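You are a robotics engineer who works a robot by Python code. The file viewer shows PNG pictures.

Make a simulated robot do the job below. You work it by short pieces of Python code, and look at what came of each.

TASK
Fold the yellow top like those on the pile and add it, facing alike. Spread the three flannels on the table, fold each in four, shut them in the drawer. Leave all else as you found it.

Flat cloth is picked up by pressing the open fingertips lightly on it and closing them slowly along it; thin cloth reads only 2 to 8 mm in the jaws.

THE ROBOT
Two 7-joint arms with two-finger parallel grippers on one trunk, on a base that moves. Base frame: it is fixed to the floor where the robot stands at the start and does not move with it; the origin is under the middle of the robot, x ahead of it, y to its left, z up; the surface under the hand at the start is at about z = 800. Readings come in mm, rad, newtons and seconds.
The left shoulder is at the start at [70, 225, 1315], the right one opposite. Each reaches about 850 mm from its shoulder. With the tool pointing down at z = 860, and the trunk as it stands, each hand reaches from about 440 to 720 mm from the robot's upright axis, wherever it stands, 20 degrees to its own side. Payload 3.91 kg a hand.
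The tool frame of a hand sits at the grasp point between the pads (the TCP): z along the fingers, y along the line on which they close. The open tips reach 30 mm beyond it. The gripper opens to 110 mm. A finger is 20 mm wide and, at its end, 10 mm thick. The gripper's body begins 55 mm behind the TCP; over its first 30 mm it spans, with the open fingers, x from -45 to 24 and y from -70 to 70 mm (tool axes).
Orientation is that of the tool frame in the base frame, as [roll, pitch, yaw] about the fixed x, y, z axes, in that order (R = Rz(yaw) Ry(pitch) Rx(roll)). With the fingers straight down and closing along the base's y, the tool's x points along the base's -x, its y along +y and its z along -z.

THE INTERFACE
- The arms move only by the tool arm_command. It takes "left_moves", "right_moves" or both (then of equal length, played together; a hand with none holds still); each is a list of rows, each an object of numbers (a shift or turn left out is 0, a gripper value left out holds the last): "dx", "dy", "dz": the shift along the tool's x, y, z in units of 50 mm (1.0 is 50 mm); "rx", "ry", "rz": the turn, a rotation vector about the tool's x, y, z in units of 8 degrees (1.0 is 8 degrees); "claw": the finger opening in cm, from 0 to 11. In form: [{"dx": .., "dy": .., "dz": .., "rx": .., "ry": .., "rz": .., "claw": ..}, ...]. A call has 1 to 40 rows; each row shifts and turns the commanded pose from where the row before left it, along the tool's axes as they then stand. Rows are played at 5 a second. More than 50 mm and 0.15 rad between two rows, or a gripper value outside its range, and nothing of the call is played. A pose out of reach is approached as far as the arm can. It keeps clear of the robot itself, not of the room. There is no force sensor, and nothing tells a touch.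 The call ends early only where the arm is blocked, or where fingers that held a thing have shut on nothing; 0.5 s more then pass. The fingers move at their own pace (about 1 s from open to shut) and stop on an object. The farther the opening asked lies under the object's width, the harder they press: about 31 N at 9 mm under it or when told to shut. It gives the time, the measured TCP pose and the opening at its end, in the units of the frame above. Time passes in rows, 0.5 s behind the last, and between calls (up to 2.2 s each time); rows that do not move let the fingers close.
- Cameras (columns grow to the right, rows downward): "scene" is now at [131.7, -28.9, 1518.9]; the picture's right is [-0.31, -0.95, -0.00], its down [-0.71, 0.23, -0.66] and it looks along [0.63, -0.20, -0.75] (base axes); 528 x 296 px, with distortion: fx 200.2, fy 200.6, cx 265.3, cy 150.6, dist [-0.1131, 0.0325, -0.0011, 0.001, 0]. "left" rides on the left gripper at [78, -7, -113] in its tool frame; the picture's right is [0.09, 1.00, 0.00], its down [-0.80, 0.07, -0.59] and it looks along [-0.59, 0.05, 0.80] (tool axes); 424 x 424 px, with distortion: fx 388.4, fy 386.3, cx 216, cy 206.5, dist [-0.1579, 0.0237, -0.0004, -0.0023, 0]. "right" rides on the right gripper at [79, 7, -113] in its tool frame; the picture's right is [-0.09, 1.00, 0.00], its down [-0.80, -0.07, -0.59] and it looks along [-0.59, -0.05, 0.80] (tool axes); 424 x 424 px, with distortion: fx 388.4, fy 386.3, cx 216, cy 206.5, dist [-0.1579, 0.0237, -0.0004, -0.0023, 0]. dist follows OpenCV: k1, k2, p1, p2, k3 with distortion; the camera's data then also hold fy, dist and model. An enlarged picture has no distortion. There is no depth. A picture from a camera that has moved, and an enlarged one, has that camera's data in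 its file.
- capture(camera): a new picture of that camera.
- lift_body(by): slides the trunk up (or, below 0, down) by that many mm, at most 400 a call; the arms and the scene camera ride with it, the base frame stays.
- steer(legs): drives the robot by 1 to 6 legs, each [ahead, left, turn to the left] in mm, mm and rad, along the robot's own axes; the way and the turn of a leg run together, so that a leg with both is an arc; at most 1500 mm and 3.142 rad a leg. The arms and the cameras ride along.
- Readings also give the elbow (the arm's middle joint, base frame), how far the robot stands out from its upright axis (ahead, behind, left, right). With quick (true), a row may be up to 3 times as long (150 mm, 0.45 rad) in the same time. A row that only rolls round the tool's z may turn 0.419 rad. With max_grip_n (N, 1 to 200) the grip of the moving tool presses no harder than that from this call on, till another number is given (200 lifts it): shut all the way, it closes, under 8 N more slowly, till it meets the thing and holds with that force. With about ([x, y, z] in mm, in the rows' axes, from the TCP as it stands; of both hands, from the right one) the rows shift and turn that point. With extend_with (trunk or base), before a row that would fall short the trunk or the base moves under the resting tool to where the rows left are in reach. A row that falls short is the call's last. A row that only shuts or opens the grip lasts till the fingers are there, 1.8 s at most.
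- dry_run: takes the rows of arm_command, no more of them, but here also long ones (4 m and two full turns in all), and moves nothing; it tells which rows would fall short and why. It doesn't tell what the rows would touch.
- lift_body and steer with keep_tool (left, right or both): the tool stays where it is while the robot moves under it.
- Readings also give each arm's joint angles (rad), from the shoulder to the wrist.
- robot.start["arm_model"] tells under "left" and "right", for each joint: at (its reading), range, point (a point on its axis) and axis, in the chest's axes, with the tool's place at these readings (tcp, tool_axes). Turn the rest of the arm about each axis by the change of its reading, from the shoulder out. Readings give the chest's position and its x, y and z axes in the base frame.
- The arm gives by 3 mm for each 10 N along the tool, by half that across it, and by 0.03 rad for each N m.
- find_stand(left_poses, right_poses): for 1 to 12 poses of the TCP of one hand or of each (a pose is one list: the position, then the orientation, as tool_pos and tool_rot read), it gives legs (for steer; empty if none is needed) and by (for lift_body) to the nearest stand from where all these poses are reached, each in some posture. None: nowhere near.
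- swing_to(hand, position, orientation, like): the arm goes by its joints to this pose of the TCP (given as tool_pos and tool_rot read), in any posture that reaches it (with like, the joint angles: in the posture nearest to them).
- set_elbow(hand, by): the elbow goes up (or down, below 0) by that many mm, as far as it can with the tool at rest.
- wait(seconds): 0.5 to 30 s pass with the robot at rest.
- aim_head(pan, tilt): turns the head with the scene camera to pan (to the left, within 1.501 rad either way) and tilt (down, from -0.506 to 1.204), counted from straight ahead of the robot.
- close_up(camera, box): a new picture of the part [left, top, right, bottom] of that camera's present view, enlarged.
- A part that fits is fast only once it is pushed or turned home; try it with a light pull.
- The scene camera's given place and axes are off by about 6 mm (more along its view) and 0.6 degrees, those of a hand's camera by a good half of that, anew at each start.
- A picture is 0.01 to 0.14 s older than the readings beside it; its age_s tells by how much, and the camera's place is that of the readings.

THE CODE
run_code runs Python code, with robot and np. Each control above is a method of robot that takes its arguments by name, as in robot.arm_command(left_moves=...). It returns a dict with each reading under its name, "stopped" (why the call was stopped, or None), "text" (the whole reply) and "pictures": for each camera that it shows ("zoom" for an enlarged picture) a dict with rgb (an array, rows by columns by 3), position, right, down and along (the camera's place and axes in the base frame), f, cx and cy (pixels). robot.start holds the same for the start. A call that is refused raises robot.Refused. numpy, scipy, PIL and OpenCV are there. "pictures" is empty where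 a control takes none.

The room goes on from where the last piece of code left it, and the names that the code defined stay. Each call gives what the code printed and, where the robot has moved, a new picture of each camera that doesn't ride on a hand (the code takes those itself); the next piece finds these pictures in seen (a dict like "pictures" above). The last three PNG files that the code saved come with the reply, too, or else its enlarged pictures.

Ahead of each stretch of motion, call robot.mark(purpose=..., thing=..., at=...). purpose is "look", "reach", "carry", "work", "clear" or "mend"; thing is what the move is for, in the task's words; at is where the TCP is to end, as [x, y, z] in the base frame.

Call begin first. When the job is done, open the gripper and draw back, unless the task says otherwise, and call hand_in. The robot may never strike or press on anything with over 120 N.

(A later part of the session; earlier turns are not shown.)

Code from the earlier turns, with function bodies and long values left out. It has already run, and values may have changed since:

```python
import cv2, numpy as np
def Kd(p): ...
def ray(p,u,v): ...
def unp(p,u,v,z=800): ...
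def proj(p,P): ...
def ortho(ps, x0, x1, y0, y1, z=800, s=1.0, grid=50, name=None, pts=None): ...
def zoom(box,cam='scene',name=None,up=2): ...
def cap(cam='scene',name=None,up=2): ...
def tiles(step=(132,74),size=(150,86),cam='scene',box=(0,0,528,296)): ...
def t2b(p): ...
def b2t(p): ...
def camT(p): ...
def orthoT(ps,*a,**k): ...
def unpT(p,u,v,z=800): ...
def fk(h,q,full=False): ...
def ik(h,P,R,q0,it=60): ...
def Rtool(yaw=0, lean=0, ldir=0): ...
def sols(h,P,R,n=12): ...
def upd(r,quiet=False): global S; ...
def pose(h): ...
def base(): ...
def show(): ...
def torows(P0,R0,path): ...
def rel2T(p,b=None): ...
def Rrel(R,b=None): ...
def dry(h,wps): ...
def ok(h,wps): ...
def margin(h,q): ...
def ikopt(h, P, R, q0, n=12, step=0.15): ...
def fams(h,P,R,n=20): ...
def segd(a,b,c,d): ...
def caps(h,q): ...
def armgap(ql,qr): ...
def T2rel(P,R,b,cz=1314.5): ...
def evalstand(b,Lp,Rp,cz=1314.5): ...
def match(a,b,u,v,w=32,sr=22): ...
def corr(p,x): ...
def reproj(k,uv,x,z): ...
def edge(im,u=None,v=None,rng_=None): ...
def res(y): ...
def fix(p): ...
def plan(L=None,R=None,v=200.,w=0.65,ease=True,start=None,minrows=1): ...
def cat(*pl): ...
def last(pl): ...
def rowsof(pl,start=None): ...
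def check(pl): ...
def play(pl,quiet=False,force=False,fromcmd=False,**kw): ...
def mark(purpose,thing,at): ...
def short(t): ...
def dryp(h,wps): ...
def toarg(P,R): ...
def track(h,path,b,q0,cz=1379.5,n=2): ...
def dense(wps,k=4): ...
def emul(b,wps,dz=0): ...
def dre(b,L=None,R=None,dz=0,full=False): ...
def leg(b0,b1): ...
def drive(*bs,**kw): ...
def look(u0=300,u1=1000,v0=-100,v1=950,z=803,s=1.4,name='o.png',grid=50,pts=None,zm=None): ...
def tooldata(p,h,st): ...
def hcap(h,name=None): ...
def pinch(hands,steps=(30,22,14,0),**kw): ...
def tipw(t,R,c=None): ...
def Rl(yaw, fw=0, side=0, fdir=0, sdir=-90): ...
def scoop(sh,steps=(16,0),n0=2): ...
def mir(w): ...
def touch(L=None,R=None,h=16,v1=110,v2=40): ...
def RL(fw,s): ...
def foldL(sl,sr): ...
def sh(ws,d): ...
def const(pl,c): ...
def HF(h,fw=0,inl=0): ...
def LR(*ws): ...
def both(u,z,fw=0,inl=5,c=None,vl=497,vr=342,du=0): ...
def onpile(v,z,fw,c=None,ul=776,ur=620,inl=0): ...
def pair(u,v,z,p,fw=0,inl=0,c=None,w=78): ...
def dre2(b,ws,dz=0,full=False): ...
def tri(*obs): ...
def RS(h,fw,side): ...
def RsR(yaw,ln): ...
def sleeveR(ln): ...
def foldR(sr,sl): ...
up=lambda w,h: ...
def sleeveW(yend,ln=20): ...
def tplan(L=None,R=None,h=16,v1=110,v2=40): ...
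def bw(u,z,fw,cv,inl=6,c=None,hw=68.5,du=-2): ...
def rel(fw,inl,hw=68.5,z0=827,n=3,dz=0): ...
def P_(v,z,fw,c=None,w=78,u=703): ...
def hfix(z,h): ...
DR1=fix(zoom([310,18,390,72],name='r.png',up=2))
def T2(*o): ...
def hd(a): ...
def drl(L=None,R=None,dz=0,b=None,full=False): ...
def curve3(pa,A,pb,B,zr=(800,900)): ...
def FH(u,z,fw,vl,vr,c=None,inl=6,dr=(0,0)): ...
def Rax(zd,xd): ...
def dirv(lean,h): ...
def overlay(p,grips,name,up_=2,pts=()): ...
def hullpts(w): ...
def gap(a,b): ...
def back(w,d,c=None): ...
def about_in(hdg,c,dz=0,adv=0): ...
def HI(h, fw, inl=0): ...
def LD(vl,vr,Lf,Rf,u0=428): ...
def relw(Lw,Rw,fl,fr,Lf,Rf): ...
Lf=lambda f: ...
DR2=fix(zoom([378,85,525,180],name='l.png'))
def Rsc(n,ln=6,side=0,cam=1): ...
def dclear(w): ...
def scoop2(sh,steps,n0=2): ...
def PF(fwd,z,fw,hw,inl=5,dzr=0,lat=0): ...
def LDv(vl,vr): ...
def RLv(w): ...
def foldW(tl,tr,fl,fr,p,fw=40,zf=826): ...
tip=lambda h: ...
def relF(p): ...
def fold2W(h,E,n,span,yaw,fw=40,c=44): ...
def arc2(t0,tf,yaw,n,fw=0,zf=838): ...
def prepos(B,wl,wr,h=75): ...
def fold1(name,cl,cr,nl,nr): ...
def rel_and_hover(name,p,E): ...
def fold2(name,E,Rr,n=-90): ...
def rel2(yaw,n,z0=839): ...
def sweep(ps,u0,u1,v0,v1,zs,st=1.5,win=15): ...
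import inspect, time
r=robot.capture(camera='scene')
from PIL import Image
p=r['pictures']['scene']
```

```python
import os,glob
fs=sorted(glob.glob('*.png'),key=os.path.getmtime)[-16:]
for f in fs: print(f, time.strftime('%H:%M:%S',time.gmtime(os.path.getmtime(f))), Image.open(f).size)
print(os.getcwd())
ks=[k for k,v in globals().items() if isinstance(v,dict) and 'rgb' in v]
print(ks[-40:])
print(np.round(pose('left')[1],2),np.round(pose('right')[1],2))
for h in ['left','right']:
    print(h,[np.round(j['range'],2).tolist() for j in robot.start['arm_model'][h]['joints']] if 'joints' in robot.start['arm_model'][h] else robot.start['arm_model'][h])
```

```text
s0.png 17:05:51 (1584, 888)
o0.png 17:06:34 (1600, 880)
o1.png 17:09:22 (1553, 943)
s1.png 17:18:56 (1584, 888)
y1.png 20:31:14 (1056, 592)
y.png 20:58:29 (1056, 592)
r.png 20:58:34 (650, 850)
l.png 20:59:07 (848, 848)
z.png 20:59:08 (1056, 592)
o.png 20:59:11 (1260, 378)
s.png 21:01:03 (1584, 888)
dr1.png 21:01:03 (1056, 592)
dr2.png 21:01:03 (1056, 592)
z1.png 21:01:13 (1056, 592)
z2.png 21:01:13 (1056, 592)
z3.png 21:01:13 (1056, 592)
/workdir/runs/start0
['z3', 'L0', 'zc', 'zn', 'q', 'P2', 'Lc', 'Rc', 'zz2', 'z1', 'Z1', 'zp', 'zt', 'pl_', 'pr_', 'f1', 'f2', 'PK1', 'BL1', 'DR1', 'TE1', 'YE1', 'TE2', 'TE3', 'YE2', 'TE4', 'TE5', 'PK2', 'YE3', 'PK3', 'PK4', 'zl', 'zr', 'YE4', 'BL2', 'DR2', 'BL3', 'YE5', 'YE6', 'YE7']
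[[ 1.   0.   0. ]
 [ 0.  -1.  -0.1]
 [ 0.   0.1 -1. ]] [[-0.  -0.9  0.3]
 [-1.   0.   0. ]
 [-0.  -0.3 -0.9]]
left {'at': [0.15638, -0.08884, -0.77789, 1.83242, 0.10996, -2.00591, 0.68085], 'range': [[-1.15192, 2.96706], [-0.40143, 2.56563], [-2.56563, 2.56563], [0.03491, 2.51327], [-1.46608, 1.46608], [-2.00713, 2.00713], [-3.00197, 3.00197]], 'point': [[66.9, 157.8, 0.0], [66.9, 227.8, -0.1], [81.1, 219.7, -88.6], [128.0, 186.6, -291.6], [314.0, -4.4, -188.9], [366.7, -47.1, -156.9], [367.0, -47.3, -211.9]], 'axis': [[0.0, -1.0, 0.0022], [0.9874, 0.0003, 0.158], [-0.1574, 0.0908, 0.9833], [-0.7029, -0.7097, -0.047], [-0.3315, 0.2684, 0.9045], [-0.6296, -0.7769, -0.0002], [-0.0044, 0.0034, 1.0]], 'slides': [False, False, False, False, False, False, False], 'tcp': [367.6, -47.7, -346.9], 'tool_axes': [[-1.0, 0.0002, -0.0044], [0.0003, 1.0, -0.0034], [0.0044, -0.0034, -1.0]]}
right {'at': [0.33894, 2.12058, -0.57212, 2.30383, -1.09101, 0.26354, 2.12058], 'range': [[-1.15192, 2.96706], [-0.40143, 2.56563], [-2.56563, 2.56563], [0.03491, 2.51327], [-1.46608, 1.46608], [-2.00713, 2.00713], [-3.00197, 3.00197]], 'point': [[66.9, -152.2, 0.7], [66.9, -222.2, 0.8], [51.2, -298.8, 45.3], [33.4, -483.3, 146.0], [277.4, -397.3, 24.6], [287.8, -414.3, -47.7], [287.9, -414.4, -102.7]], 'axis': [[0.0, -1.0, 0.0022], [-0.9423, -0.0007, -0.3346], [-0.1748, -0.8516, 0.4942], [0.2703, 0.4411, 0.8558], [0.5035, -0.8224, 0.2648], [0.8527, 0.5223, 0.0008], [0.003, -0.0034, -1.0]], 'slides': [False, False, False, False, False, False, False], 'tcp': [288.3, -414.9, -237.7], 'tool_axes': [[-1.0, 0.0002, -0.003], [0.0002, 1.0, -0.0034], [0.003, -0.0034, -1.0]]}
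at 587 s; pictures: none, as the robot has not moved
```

View /workdir/runs/start0/y.png

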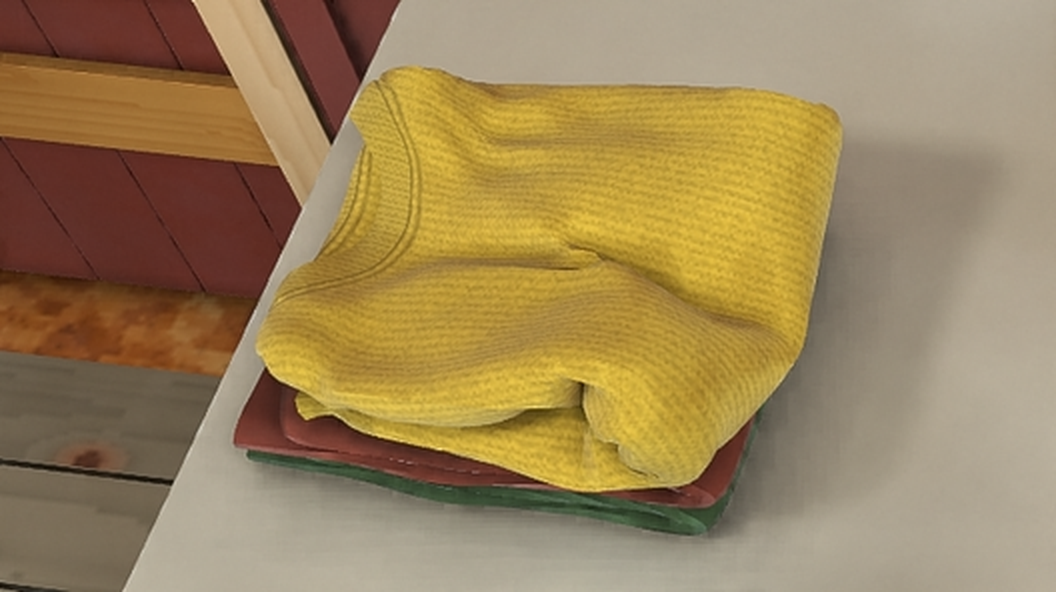

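View /workdir/runs/start0/y1.png

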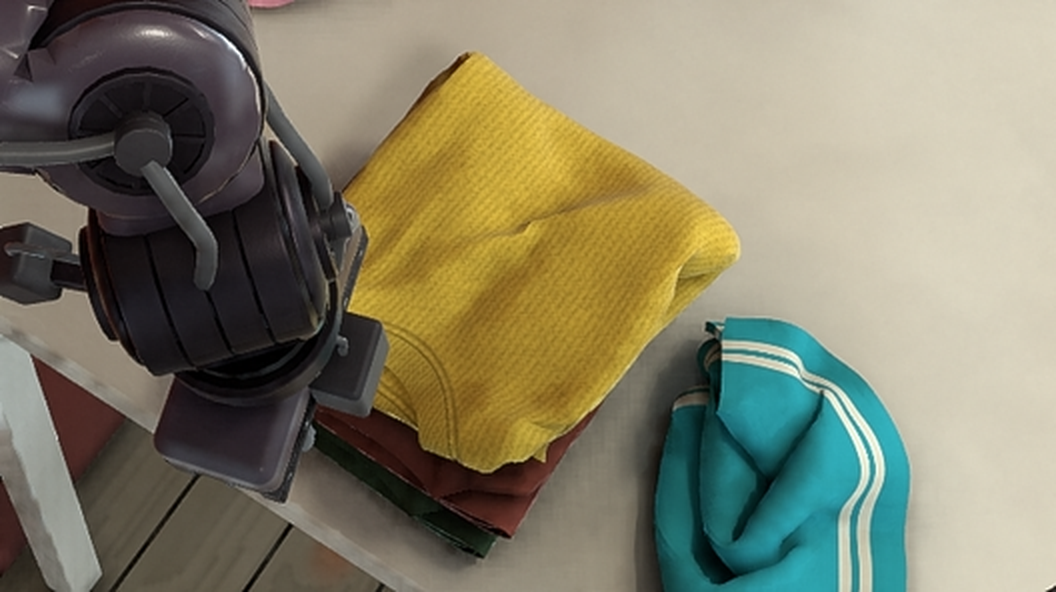

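```python
ps=look(370,600,580,830,z=814,s=4,grid=25,zm=70)
def Rh(lean,yaw=0,camside=1):
    # handle grip: fingers point to heading yaw, leaning; closing axis in that vertical plane
    return Rtool(yaw+90*camside,lean,yaw)
def layw(uc,ve,z0,l0=30,l1=30,cam=1):
    return [tipw([uc,ve,z0+190],Rsc(-90,l0,0,cam)),tipw([uc,ve,z0+130],Rsc(-90,l0,0,cam)),tipw([uc,ve+65,z0+55],Rsc(-90,(l0+l1)/2,0,cam)),tipw([uc,ve+120,z0+15],Rsc(-90,l1,0,cam)),tipw([uc,ve+150,z0+150],Rsc(-90,l1,0,cam))]
def pickw(u,v,cam=1):
    w=tipw([u,v,806],Rsc(-90,15,0,cam));return [up(w,120),w,up(w,200)]
for B in [(100,-170,-15),(70,-190,0),(60,-220,-8),(130,-130,-20),(40,-249,0)]:
    print(B,'leg',round(np.hypot(B[0]-368,B[1]+431)))
    for dz in (0,-60):
        car=tipw(rel2T([400,130,1020],np.array(B,float)),Rsc(-90+B[2],15))
        a=drl(L=[car]+layw(672,-425,822),dz=dz,b=np.array(B,float))
        b_=drl(L=pickw(440,100)+layw(672,-280,822,20,3),dz=dz,b=np.array(B,float))
        c=drl(L=pickw(475,430)+layw(672,-380,850,25,25),dz=dz,b=np.array(B,float))
        res=[]
        for ln in (40,55):
            for cs in (1,-1):
                R_=Rh(ln,0,cs);w=(np.array([742,-249,860.])-15*R_[:,2],R_,None);w2=(w[0]-[230,0,0],R_,None)
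                res.append(drl(R=[back(w,90),w,w2],dz=dz,b=np.array(B,float)))
        print('  dz',dz,'|',a,'|',b_,'|',c,'|',res)
```

```text
(100, -170, -15) leg 374
  dz 0 | ok (of 35) | ok (of 30) | ok (of 29) | ['r5 meets the other arm/29.0 (of 30)', 'r8 meets the other arm/17.0 (of 27)', 'r5 meets the other arm/4.0 (of 31)', 'r6 meets body/9.0 (of 29)']
  dz -60 | ok (of 36) | ok (of 30) | ok (of 30) | ['r4 meets the other arm/5.0 (of 30)', 'r6 meets the other arm/6.0 (of 27)', 'r5 meets the other arm/9.0 (of 31)', 'r8 meets body/17.0 (of 29)']
(70, -190, 0) leg 383
  dz 0 | r23 meets body/9.0 (of 38) | ok (of 29) | r24 meets body/23.0 (of 28) | ['r5 meets the other arm/4.0 (of 27)', 'r11 meets body/14.0 (of 29)', 'r5 meets the other arm/15.0 (of 28)', 'r5 meets body/7.0 (of 30)']
  dz -60 | r25 meets body/6.0 (of 40) | ok (of 29) | r14 joint 3, 5 at its end/18.0 (of 29) | ['r6 meets the other arm/23.0 (of 27)', 'r9 meets the other arm/17.0 (of 29)', 'r6 meets the other arm/24.0 (of 28)', 'r6 meets body/7.0 (of 30)']
(60, -220, -8) leg 373
  dz 0 | ok (of 36) | ok (of 30) | r12 the arm is stretched/7.0 (of 30) | ['r4 meets the other arm/5.0 (of 30)', 'r7 meets the other arm/4.0 (of 28)', 'r5 meets the other arm/17.0 (of 31)', 'r5 meets body/9.0 (of 29)']
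  dz -60 | ok (of 37) | ok (of 30) | r14 joint 3, 5 at its end/45.0 (of 30) | ['r5 meets the other arm/30.0 (of 30)', 'r6 meets the other arm/10.0 (of 28)', 'r5 meets the other arm/17.0 (of 31)', 'r7 meets body/21.0 (of 29)']
(130, -130, -20) leg 384
  dz 0 | ok (of 34) | r15 joint 4, 5 at its end/6.0 (of 30) | ok (of 29) | ['r5 meets the other arm/23.0 (of 30)', 'r8 meets the other arm/10.0 (of 27)', 'r6 meets the other arm/17.0 (of 31)', 'r7 meets body/17.0 (of 28)']
  dz -60 | ok (of 35) | r4 joint 4 at its end/7.0 (of 30) | ok (of 29) | ['r4 meets the other arm/4.0 (of 30)', 'r7 meets the other arm/19.0 (of 27)', 'r5 meets the other arm/9.0 (of 30)', 'r8 meets body/8.0 (of 28)']
(40, -249, 0) leg 375
  dz 0 | r25 meets body/10.0 (of 37) | ok (of 30) | r9 joint 3, 4 at its end/12.0 (of 29) | ['r5 meets the other arm/26.0 (of 29)', 'r8 meets body/5.0 (of 29)', 'r5 meets the other arm/22.0 (of 30)', 'r5 meets body/18.0 (of 30)']
  dz -60 | ok (of 38) | ok (of 30) | r9 joint 3 at its end/26.0 (of 29) | ['r5 meets the other arm/23.0 (of 29)', 'r7 meets the other arm/12.0 (of 29)', 'r5 meets the other arm/18.0 (of 30)', 'r6 meets body/14.0 (of 30)']
at 587 s; pictures: scene, o.png
```

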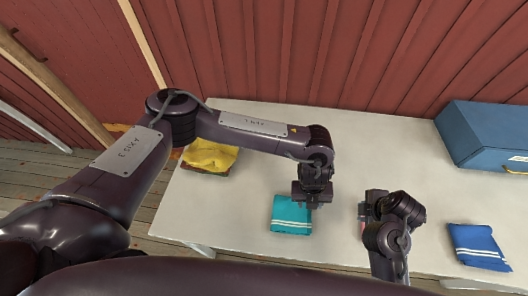

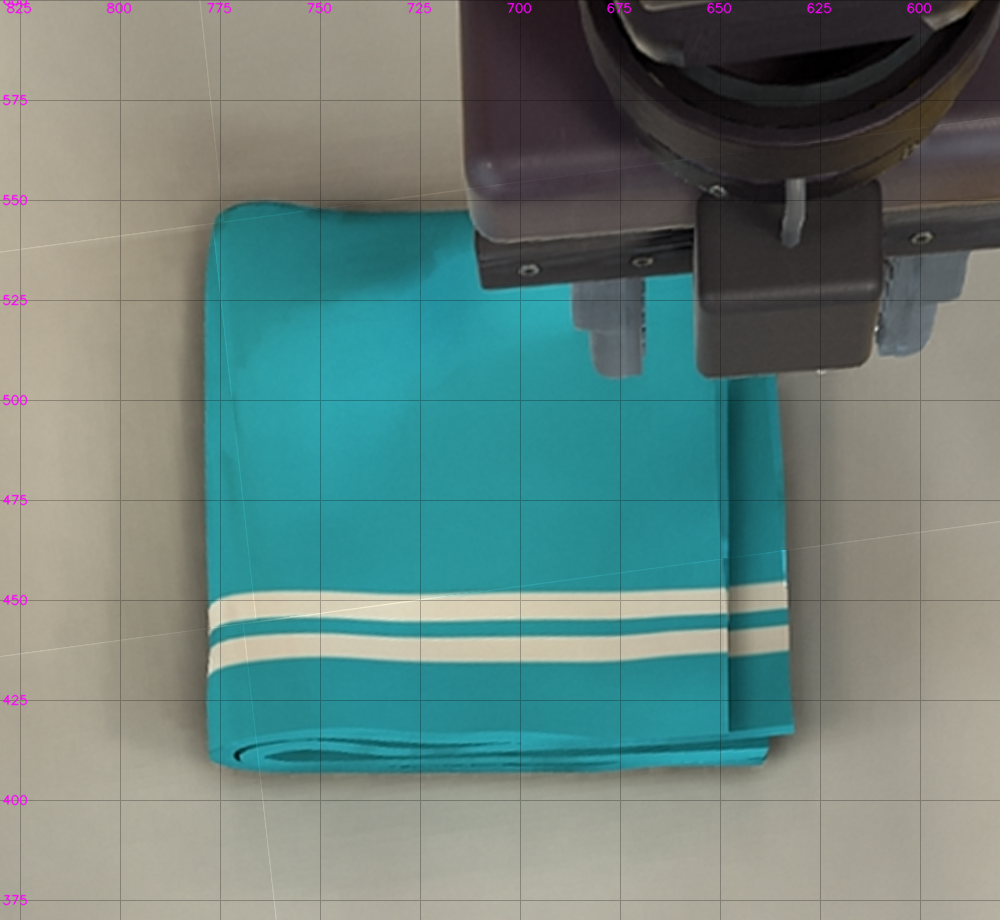

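```python
def spine(u,ve,zt=801.,bite=35,g=42,n=-90,cam=1,pin=15.,cap=35):
    """poses for a rolling scoop at a spine whose outer edge passes (u,ve); n = inward heading"""
    Q=np.array([u,ve,zt+pin])+bite*hd(n)
    out=[]
    for c in [g]+list(range(g-4,13,-4)):
        th=min(cap,np.degrees(np.arcsin((pin-1)/(c+10))));R_=Rsc(n,th,0,cam)
        e=-hd(n)*np.cos(np.radians(th))-np.array([0,0,1.])*np.sin(np.radians(th))
        out.append(tipw(Q+c/2*e,R_,float(c)))
    out.append((out[-1][0],out[-1][1],0.))
    return out
sp=spine(478,778.5)
for w in sp: print(np.round(w[0]+30*w[1][:,2],1),np.round(np.degrees(np.arccos(-w[1][2,2])),1),w[2])
print(drl(L=[up(sp[0],60),sp[0],sp[-1],tipw([478,720,900],Rsc(-90,30)),tipw([480,720,1000],Rsc(-90,20))]))
for B in [(100,-170,-15),(90,-170,-8),(85,-180,-12)]:
  B=np.array(B,float)
  for dz in (0,-60):
    car=tipw(rel2T([400,230,1020],B),Rsc(-90+B[2],15))
    res=[]
    for ln in (40,55):
        for cs in (1,-1):
          for yw in (0,):
            R_=Rh(ln,yw,cs);w=(np.array([742,-249,860.])-15*R_[:,2],R_,None);w2=(w[0]-[230,0,0],R_,None)
            w0=tipw(rel2T([480,-200,960],B),Rh(35,B[2],cs))
            res.append((ln,cs,drl(L=[car]*4,R=[w0,back(w,90),w,w2],dz=dz,b=B)))
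    print(B,dz,res)
```

```text
[478.  763.7 810.3] 15.6 42.0
[478.  761.7 810.5] 17.0 38.0
[478.  759.6 810.6] 18.6 34.0
[478.  757.6 810.8] 20.5 30.0
[478.  755.5 810.9] 22.9 26.0
[478.  753.4 811.2] 25.9 22.0
[478.  751.3 811.5] 30.0 18.0
[478.  749.2 812. ] 35.0 14.0
[478.  749.2 812. ] 35.0 0.0
ok (of 15)
[ 100. -170.  -15.] 0 [(40, 1, 'ok (of 40)'), (40, -1, 'r12 meets body/4.0 (of 35)'), (55, 1, 'ok (of 21)'), (55, -1, 'r13 meets body/6.0 (of 37)')]
[ 100. -170.  -15.] -60 [(40, 1, 'ok (of 21)'), (40, -1, 'r27 meets body/25.0 (of 35)'), (55, 1, 'ok (of 22)'), (55, -1, 'ok (of 37)')]
[  90. -170.   -8.] 0 [(40, 1, 'ok (of 38)'), (40, -1, 'r12 meets body/3.0 (of 34)'), (55, 1, 'ok (of 40)'), (55, -1, 'r13 meets body/6.0 (of 35)')]
[  90. -170.   -8.] -60 [(40, 1, 'ok (of 39)'), (40, -1, 'r27 meets body/29.0 (of 34)'), (55, 1, 'ok (of 21)'), (55, -1, 'ok (of 35)')]
[  85. -180.  -12.] 0 [(40, 1, 'ok (of 40)'), (40, -1, 'r12 meets body/4.0 (of 35)'), (55, 1, 'ok (of 21)'), (55, -1, 'r12 meets body/3.0 (of 36)')]
[  85. -180.  -12.] -60 [(40, 1, 'ok (of 21)'), (40, -1, 'r27 meets body/41.0 (of 35)'), (55, 1, 'ok (of 22)'), (55, -1, 'ok (of 36)')]
at 587 s; pictures: scene
```

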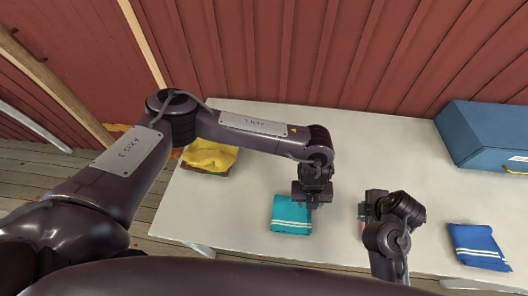

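```python
w=sp[0]
mark('reach','teal flannel',w[0])
r=play(plan(L=[(np.array([480,745,905.]),w[1],None),up(w,35)],v=170))
pl_=hcap('left','l.png');pr_=hcap('right','r.png')
orthoT([pl_],400,560,700,830,z=814,s=5,grid=25,name='o.png')
print(tip('left'))
```

```text
t 589.1 stopped None base(T) [106.2 753.2  -0.4] chest z 1339.6 out [480.0, 260.0, 420.0, 350.0]
  left P [478.9 771.6 874.2] z-axis [-0.0, -0.27, -0.96] open 41.7 q [1.26, 0.5, -1.93, 1.77, -0.84, -0.26, -0.42] elb [ 436.  1101.7 1250. ]
  right P [466.4 501.5 953.2] z-axis [0.31, 0.01, -0.95] open 32.4 q [-0.44, 0.02, -0.08, 2.29, 0.65, -1.52, -2.15] elb [  64.1  522.  1060. ]
  err {'left': array([ 0.9, -0.2, -0. ])} rows 6
[478.8 763.4 845.3]
at 589 s; pictures: scene, l.png, r.png, o.png
```

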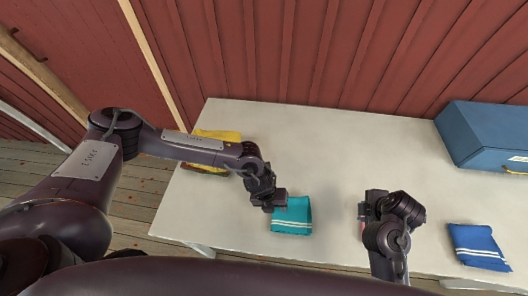

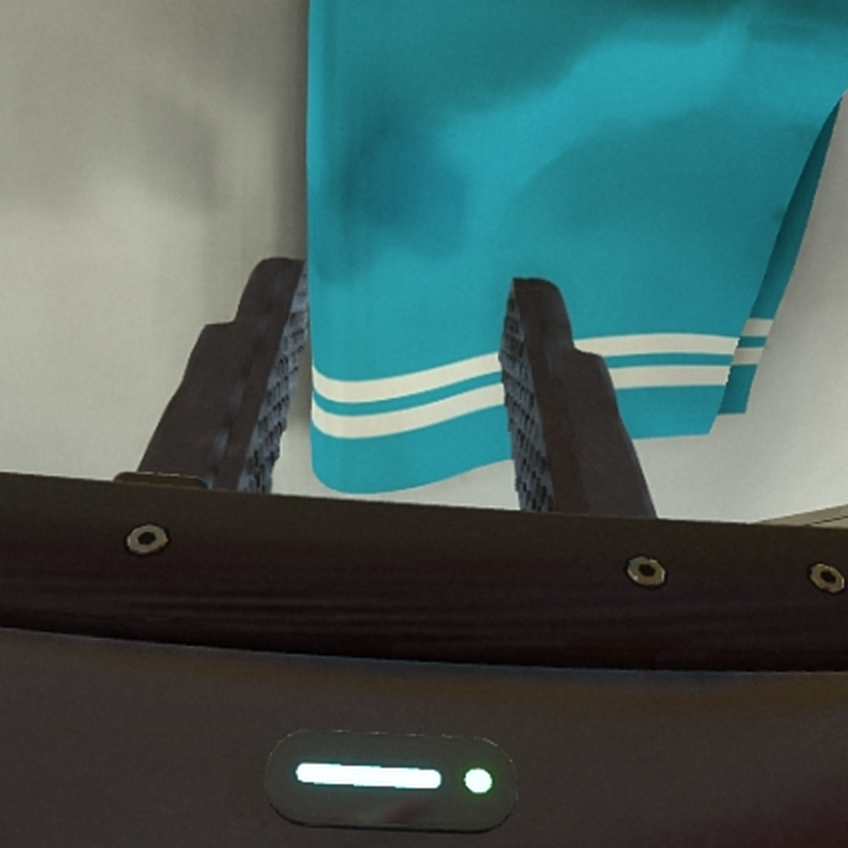

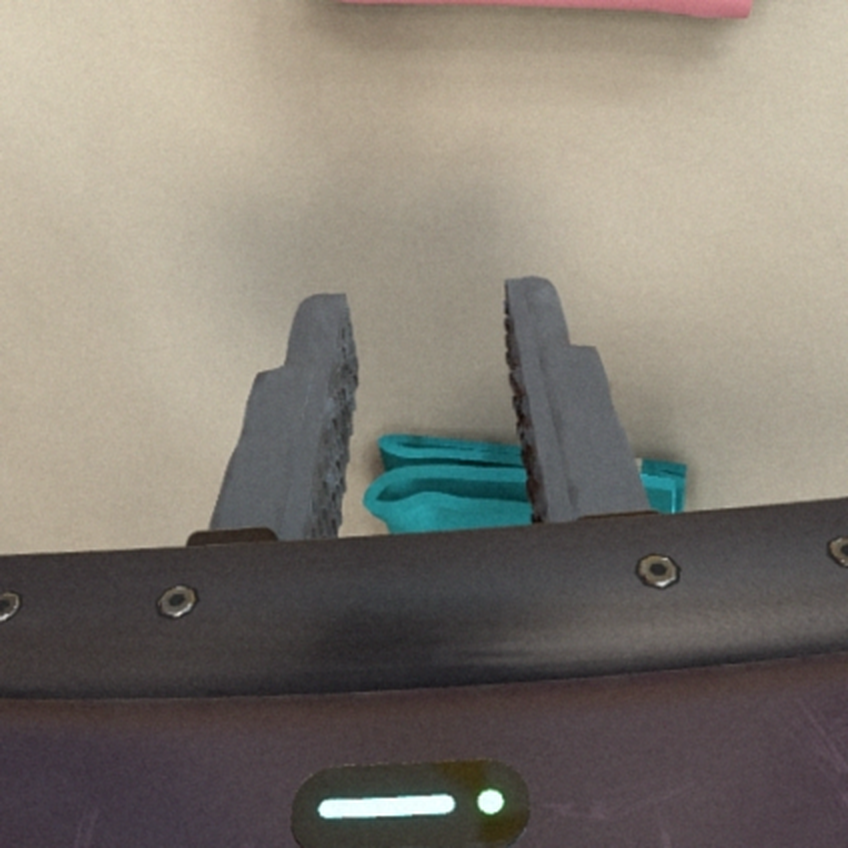

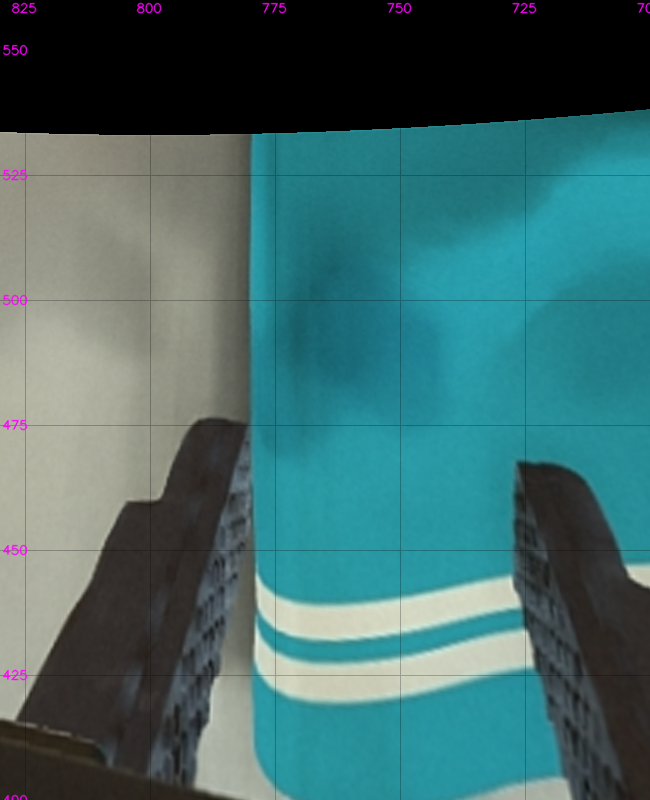

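```python
sp=spine(478,780.3)
def doscoop(sp,h='left'):
    k='L' if h=='left' else 'R'
    a=plan(**{k:[up(sp[0],14)]},v=110,ease=False);b=plan(**{k:[sp[0]]},v=40,ease=False,start=last(a))
    c={h:[sp[0]]+list(sp[1:])+[sp[-1]]*3}
    return play(cat(a,b,c))
mark('reach','teal flannel',sp[-1][0])
r=doscoop(sp)
pl_=hcap('left','l.png');print(tip('left'))
zoom([250,175,330,245],name='z.png')
```

```text
t 593.7 stopped None base(T) [106.2 753.2  -0.4] chest z 1339.6 out [470.0, 260.0, 470.0, 350.0]
  left P [477.6 768.6 837.1] z-axis [-0.0, -0.57, -0.82] open 8.2 q [1.09, 0.66, -1.95, 1.69, -0.43, -0.07, -0.74] elb [ 397.6 1141.4 1217. ]
  right P [466.3 501.8 953.3] z-axis [0.31, 0.01, -0.95] open 32.4 q [-0.44, 0.02, -0.08, 2.29, 0.65, -1.52, -2.15] elb [  64.1  522.  1060. ]
  err {'left': array([-0.4,  0.3,  0.5])} rows 15
[477.6 751.5 812.4]
at 594 s; pictures: scene, l.png, z.png
```

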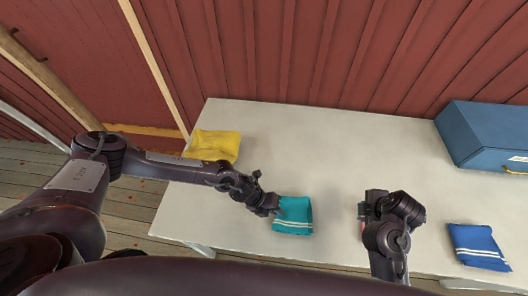

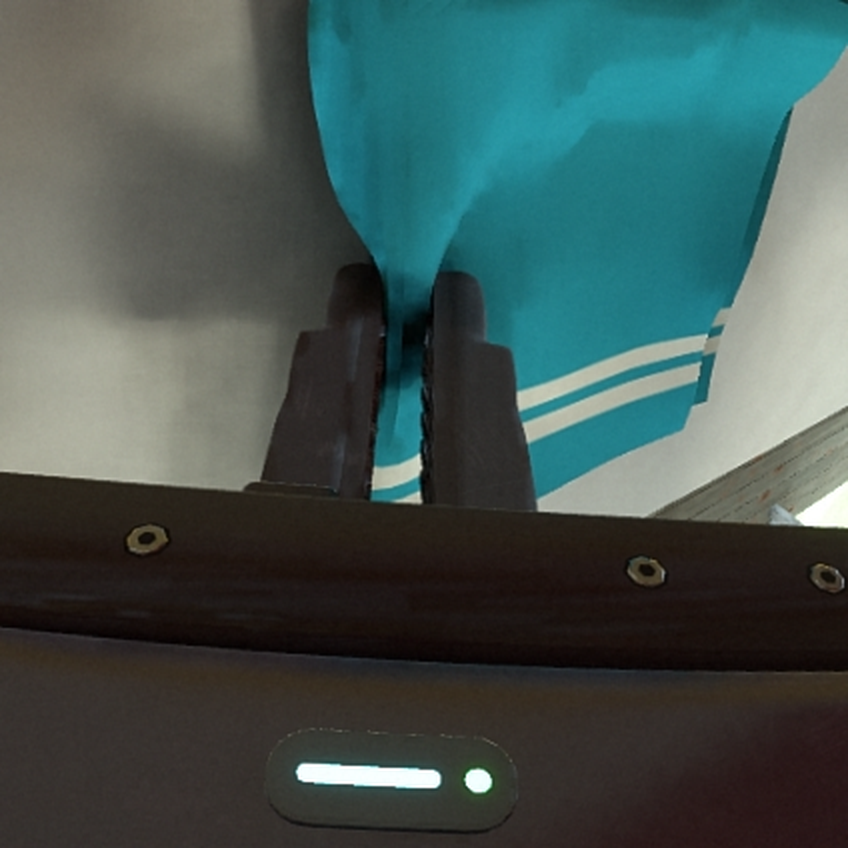

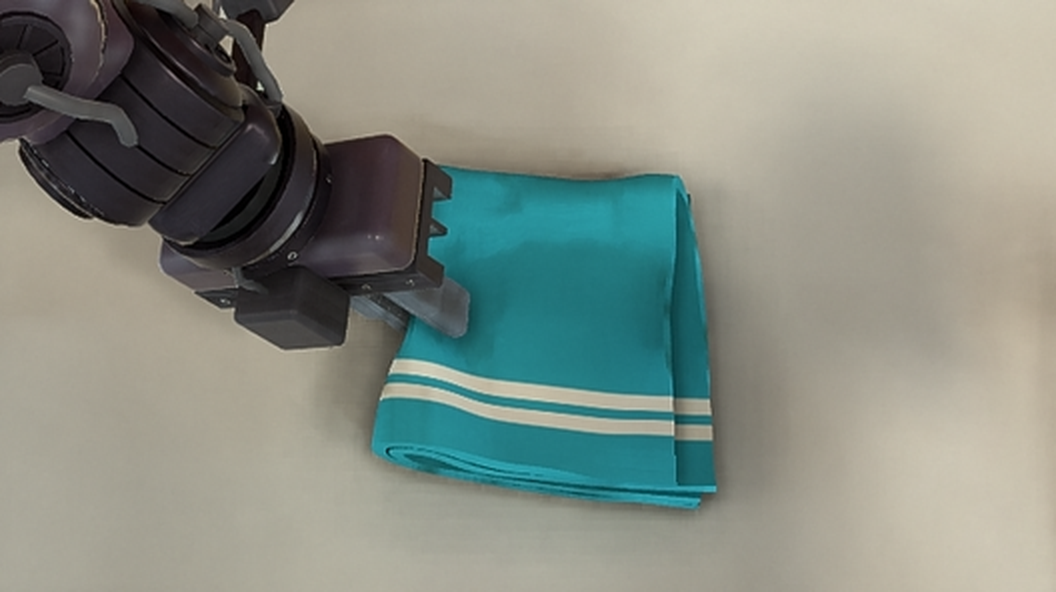

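```python
wl=[tipw([478,738,860],Rsc(-90,35)),tipw([480,715,915],Rsc(-90,30)),tipw([485,725,985],Rsc(-90,20))]
mark('carry','teal flannel',wl[-1][0])
r=play(plan(L=wl,v=140))
pl_=hcap('left','l.png');pr_=hcap('right','r.png');print(tip('left'))
zoom([245,150,345,240],name='z.png')
```

```text
t 595.9 stopped None base(T) [106.2 753.2  -0.4] chest z 1339.5 out [480.0, 260.0, 420.0, 350.0]
  left P [ 484.6  735.5 1012.3] z-axis [0.0, -0.35, -0.94] open 7.8 q [1.5, 0.53, -1.76, 1.99, -1.03, -0.11, -0.15] elb [ 448.3 1106.5 1316. ]
  right P [466.4 501.5 953.2] z-axis [0.31, 0.01, -0.95] open 32.4 q [-0.44, 0.02, -0.08, 2.29, 0.65, -1.52, -2.15] elb [  64.1  522.  1060. ]
  err {'left': array([-0.4,  0.2, -0.9])} rows 9
[484.7 725.  984.2]
at 598 s; pictures: scene, l.png, r.png, z.png
```

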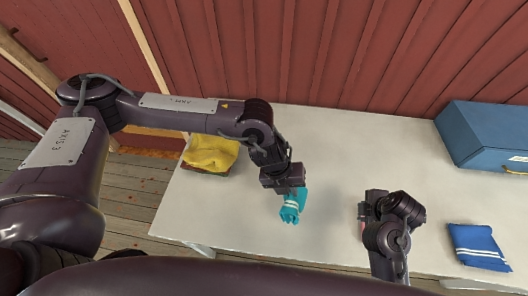

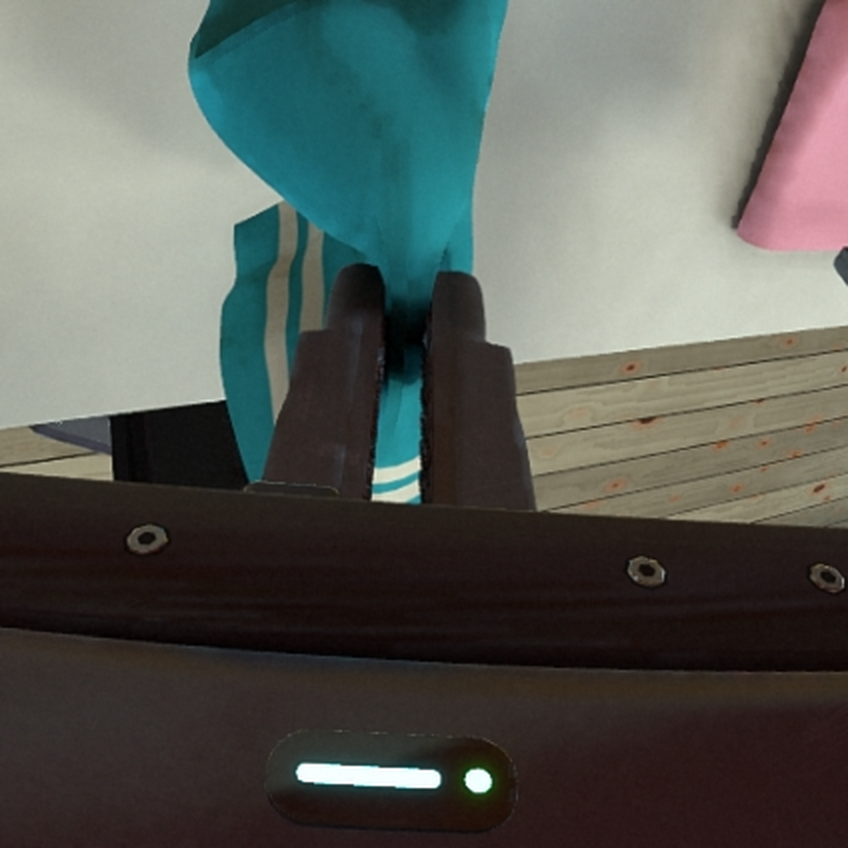

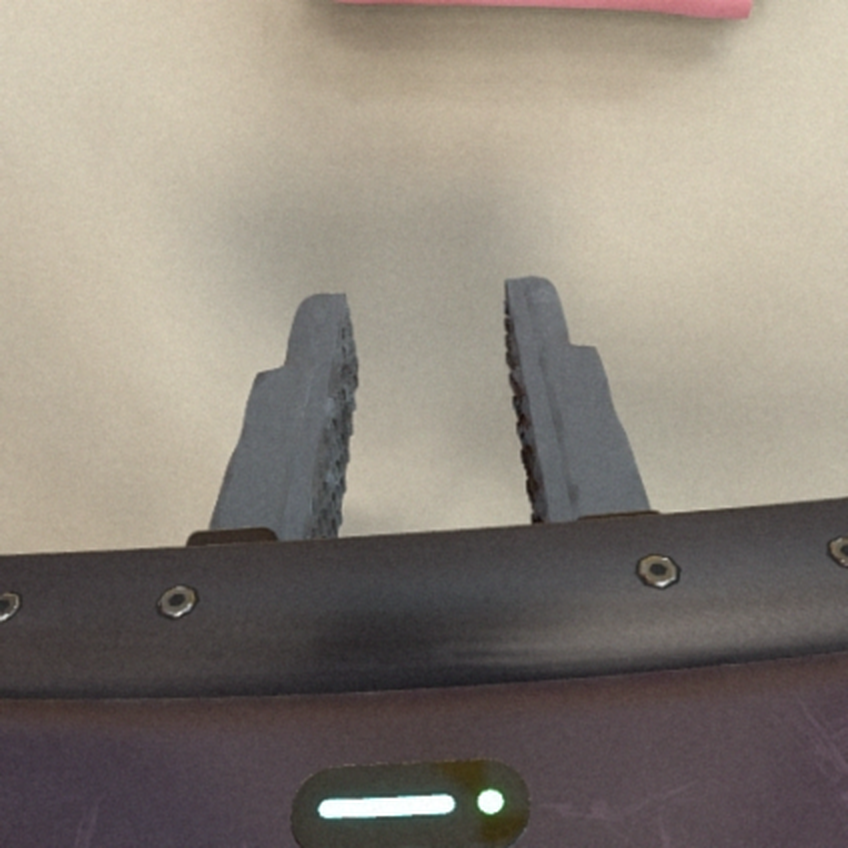

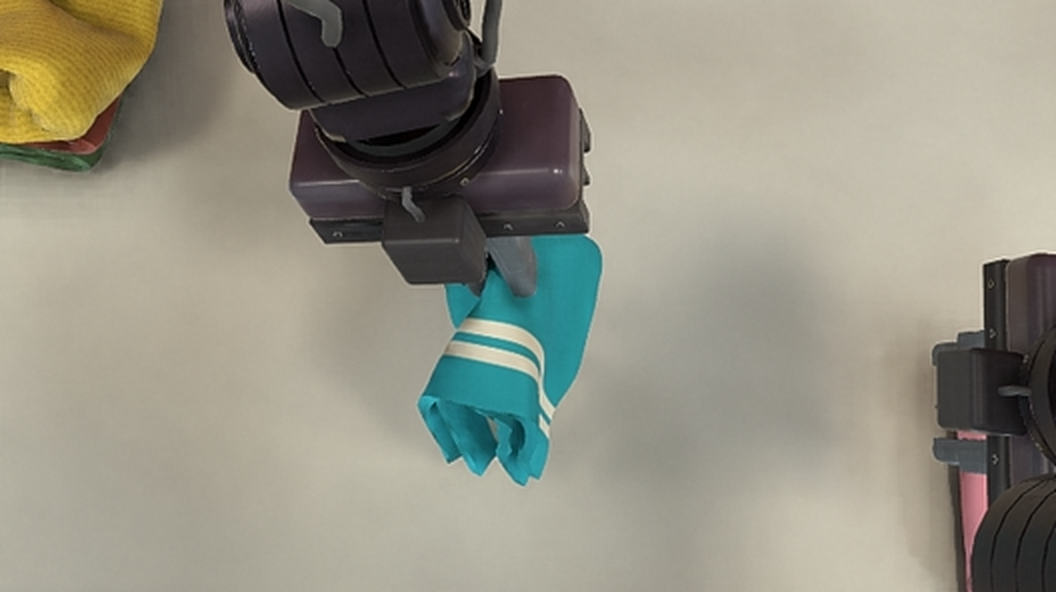

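```python
B=np.array([100,-170,-15.])
RH=Rh(50,0,1);wh=(np.array([742,-249,860.])-15*RH[:,2],RH,32.)
car=tipw(rel2T([410,250,1030],B),Rsc(-90+B[2],18))
pre=(wh[0]-150*RH[:,2]+[0,-60,0],Rh(42,-5,1),32.)
eL=emul(B,[car],0)[0];eR=emul(B,[pre],0)[0]
print(eL[0],eR[0],gap((eL[0],eL[1],8),(eR[0],eR[1],32)))
pl=plan(L=[eL],R=[eR],v=200)
print(short(check(pl)),min(gap((a[0],a[1],8),(b[0],b[1],32)) for a,b in zip(pl['left'],pl['right'])))
w2=(wh[0]-[230,0,0],RH,None)
print(drl(L=[car]*4,R=[pre,back(wh,60),wh,w2],b=B))
```

```text
[ 518.  1009.6 1058.5] [640.2 748.7 966.1] 175.71527605587494
ok 140.38454109385034
ok (of 32)
at 598 s; pictures: scene
```

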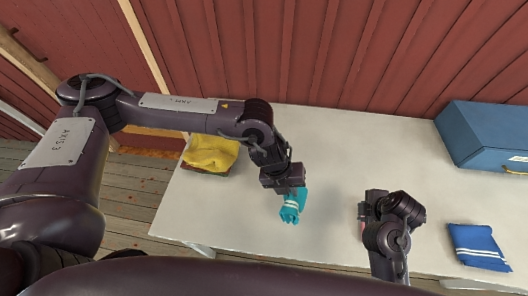

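```python
car=tipw(rel2T([385,225,1040],B),Rsc(-90+B[2],18))
eL=emul(B,[car],0)[0]
pl=plan(L=[eL],R=[eR],v=200)
print(short(check(pl)),min(gap((a[0],a[1],8),(b[0],b[1],32)) for a,b in zip(pl['left'],pl['right'])),drl(L=[car]*4,R=[pre,back(wh,60),wh,w2],b=B))
mark('carry','teal flannel',car[0])
r=play(pl)
if r and not r['stopped']:
    r=drive(B)
pr_=hcap('right','r.png')
zd=zoom([190,60,370,170],name='z.png')
```

```text
ok 138.93717190064066 ok (of 32)
t 600.7 stopped None base(T) [106.2 753.2  -0.4] chest z 1339.5 out [580.0, 260.0, 580.0, 290.0]
  left P [ 493.6  985.  1069.6] z-axis [-0.0, -0.3, -0.95] open 7.8 q [1.68, 1.3, -1.75, 2.16, -1.26, 0.18, -0.7] elb [ 280.7 1257.9 1347. ]
  right P [641.  750.  964.4] z-axis [0.66, 0.1, -0.75] open 32.4 q [0.11, -0.04, -0.7, 1.7, 0.68, -1.06, -1.75] elb [ 222.3  547.7 1044. ]
  err {'left': array([0.8, 0.2, 1.1]), 'right': array([ 0.7,  1.3, -1.7])} rows 10
t 606.4 stopped None base(T) [ 102.9 -177.4  -14.3] chest z 1339.5 out [570.0, 260.0, 580.0, 290.0]
  left P [ 533.4  -42.6 1069.9] z-axis [-0.07, -0.3, -0.95] open 7.8 q [1.68, 1.3, -1.75, 2.16, -1.25, 0.18, -0.7] elb [ 389.9  275.4 1347. ]
  right P [ 620.2 -305.3  964.4] z-axis [0.66, -0.05, -0.75] open 32.4 q [0.1, -0.04, -0.7, 1.71, 0.68, -1.06, -1.75] elb [ 165.4 -401.8 1044. ]
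  took 5.7 [[117.86, -918.22, -0.25]]
at 608 s; pictures: scene, r.png, z.png
```

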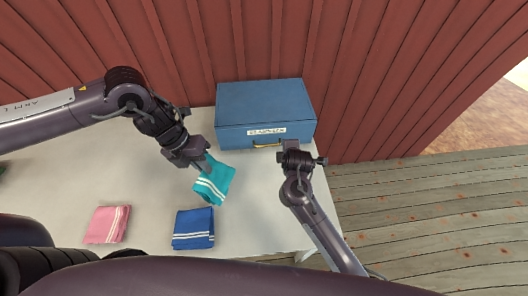

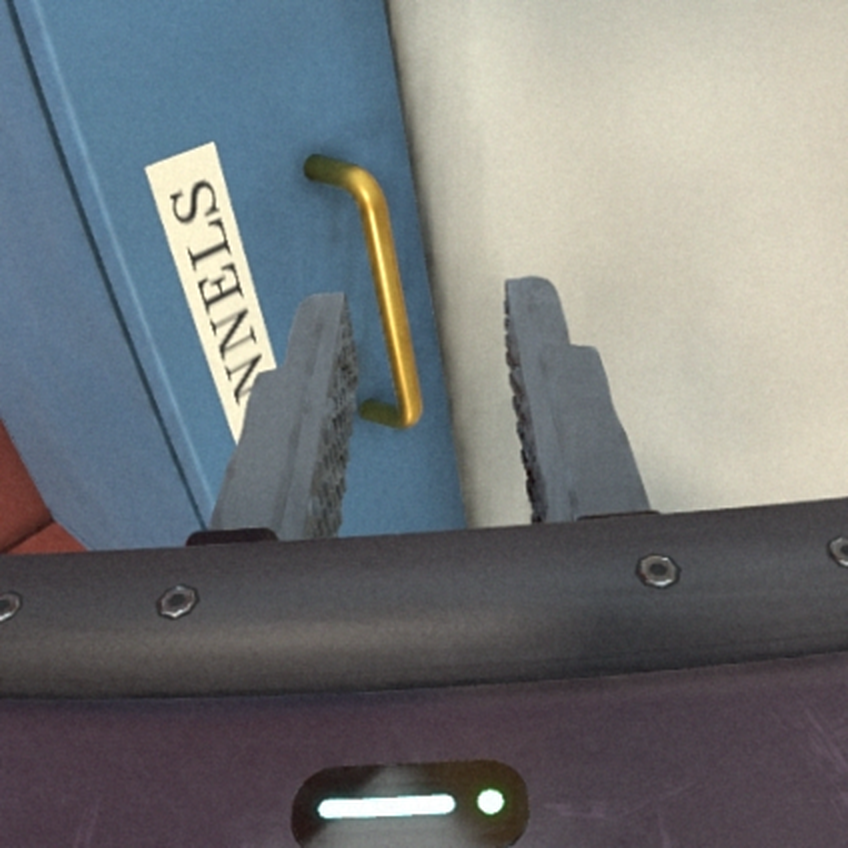

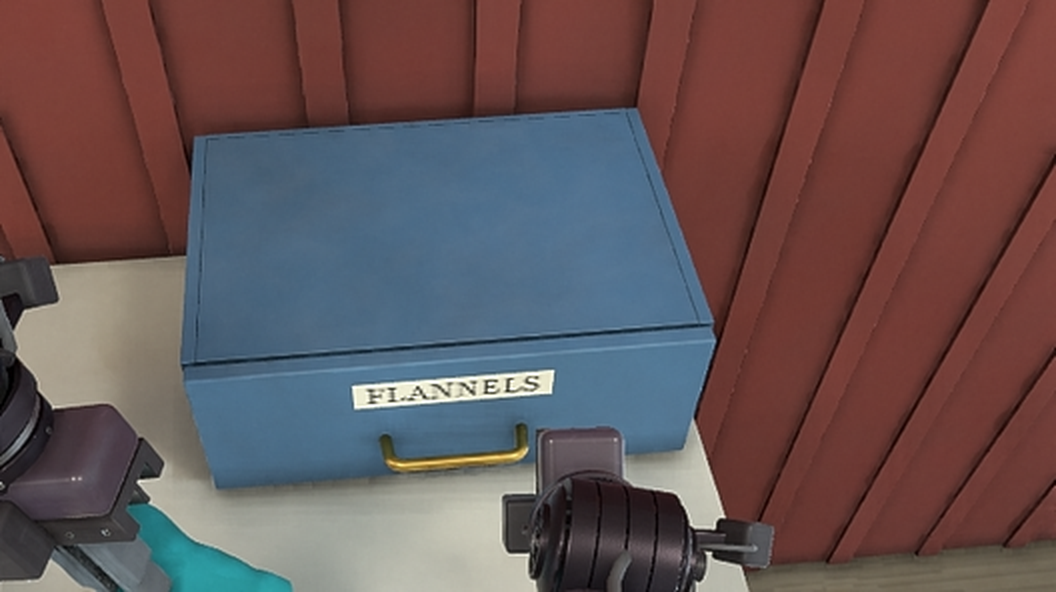

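```python
zh=fix(zoom([235,125,305,165],name='z.png'))
zr=hfix(zoom([110,50,270,240],'right','r.png'),'right')
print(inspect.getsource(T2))
def ray(p,x2,y2):
    a=unpT(p,x2/2,y2/2,800);b=unpT(p,x2/2,y2/2,900);return np.array(a),np.array(b)
print(T2((fix(zd),385,440),(pr_,313,166)) if 0 else '')
print('root R',T2((fix(zd),521,429),(pr_,313,166)))
print('root L',T2((fix(zd),385,440),(pr_,366,410)))
print('bend R',T2((fix(zd),521,455),(pr_,366,186)))
print('bend L',T2((fix(zd),394,465),(pr_,411,418)))
print('label TR',T2((fix(zd),555,370),(pr_,146,167)))
print('label BR',T2((fix(zd),552,394),(pr_,214,142)))
for nm,(x,y) in dict(FL=(183,367),FR=(713,323),BL=(194,136),BR=(638,108)).items(): print(nm,unpT(fix(zd),x/2,y/2,949))
for nm,(x,y) in dict(FL=(216,488),FR=(683,448)).items(): print(nm,unpT(fix(zd),x/2,y/2,804))
```

```text
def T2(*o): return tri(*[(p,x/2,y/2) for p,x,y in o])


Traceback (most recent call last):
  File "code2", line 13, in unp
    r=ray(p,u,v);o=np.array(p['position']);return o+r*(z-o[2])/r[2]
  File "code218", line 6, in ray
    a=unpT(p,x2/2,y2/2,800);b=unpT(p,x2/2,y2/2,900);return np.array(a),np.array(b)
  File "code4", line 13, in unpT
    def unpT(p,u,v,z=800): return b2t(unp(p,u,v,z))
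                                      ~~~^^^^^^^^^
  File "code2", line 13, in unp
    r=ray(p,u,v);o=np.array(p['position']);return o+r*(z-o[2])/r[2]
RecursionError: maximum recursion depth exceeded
at 608 s; pictures: z.png, r.png
```

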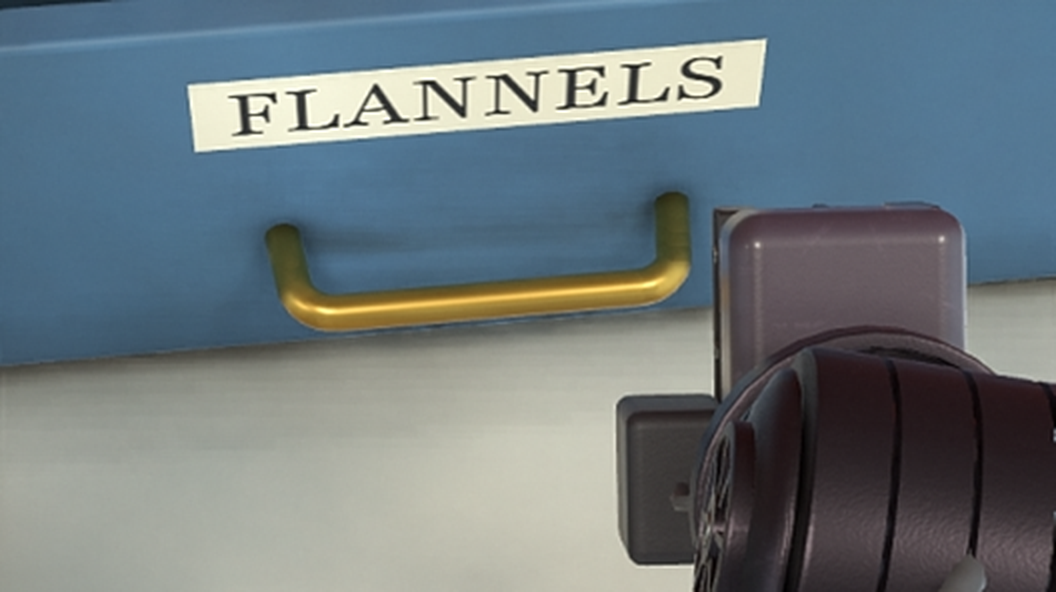

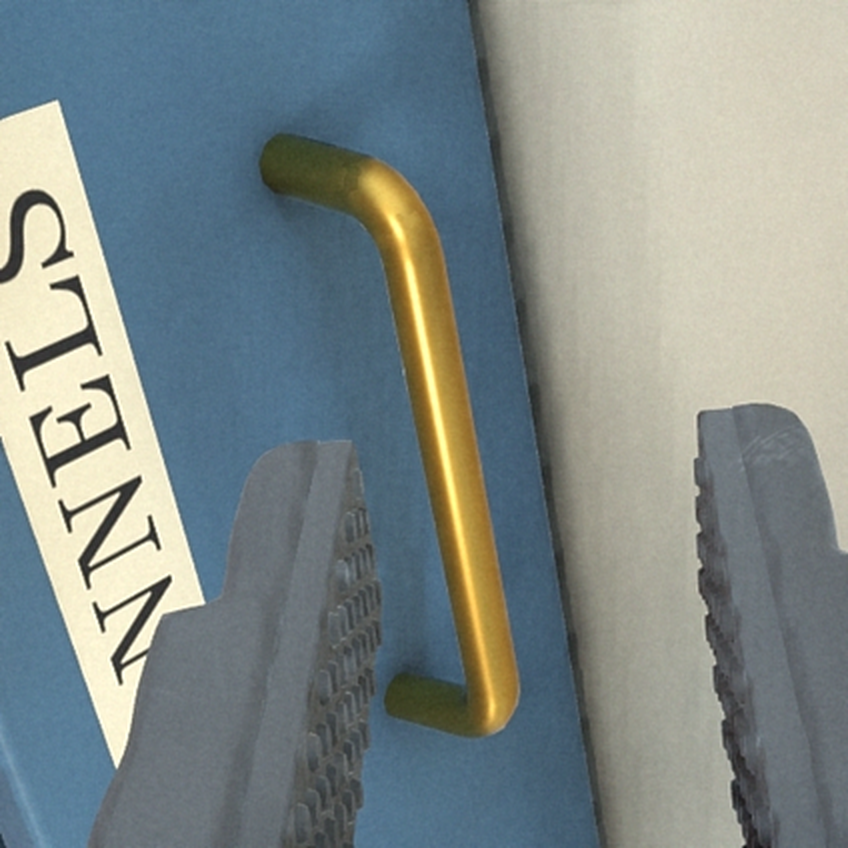

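```python
import linecache,re
found=[]
for i in range(1,218):
    L_=linecache.getlines('code%d'%i)
    for j,l in enumerate(L_):
        if l.startswith('def ray('): found.append((i,j))
print(found)
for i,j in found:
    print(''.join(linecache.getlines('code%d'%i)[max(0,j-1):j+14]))
```

```text
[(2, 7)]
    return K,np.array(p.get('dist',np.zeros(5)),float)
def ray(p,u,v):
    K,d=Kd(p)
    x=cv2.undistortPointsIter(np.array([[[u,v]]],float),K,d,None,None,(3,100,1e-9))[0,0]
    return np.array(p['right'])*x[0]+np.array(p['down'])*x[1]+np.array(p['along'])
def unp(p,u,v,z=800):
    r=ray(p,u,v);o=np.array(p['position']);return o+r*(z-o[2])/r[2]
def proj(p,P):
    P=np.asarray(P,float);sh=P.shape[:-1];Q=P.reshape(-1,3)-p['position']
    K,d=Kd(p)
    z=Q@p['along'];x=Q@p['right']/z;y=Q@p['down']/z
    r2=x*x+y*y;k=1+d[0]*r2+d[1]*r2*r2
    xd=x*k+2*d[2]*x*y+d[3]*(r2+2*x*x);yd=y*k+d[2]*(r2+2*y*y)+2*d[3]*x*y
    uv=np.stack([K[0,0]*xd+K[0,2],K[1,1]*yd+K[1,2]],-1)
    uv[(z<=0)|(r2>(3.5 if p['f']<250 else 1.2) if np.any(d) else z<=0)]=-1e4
at 608 s; pictures: none, as the robot has not moved
```

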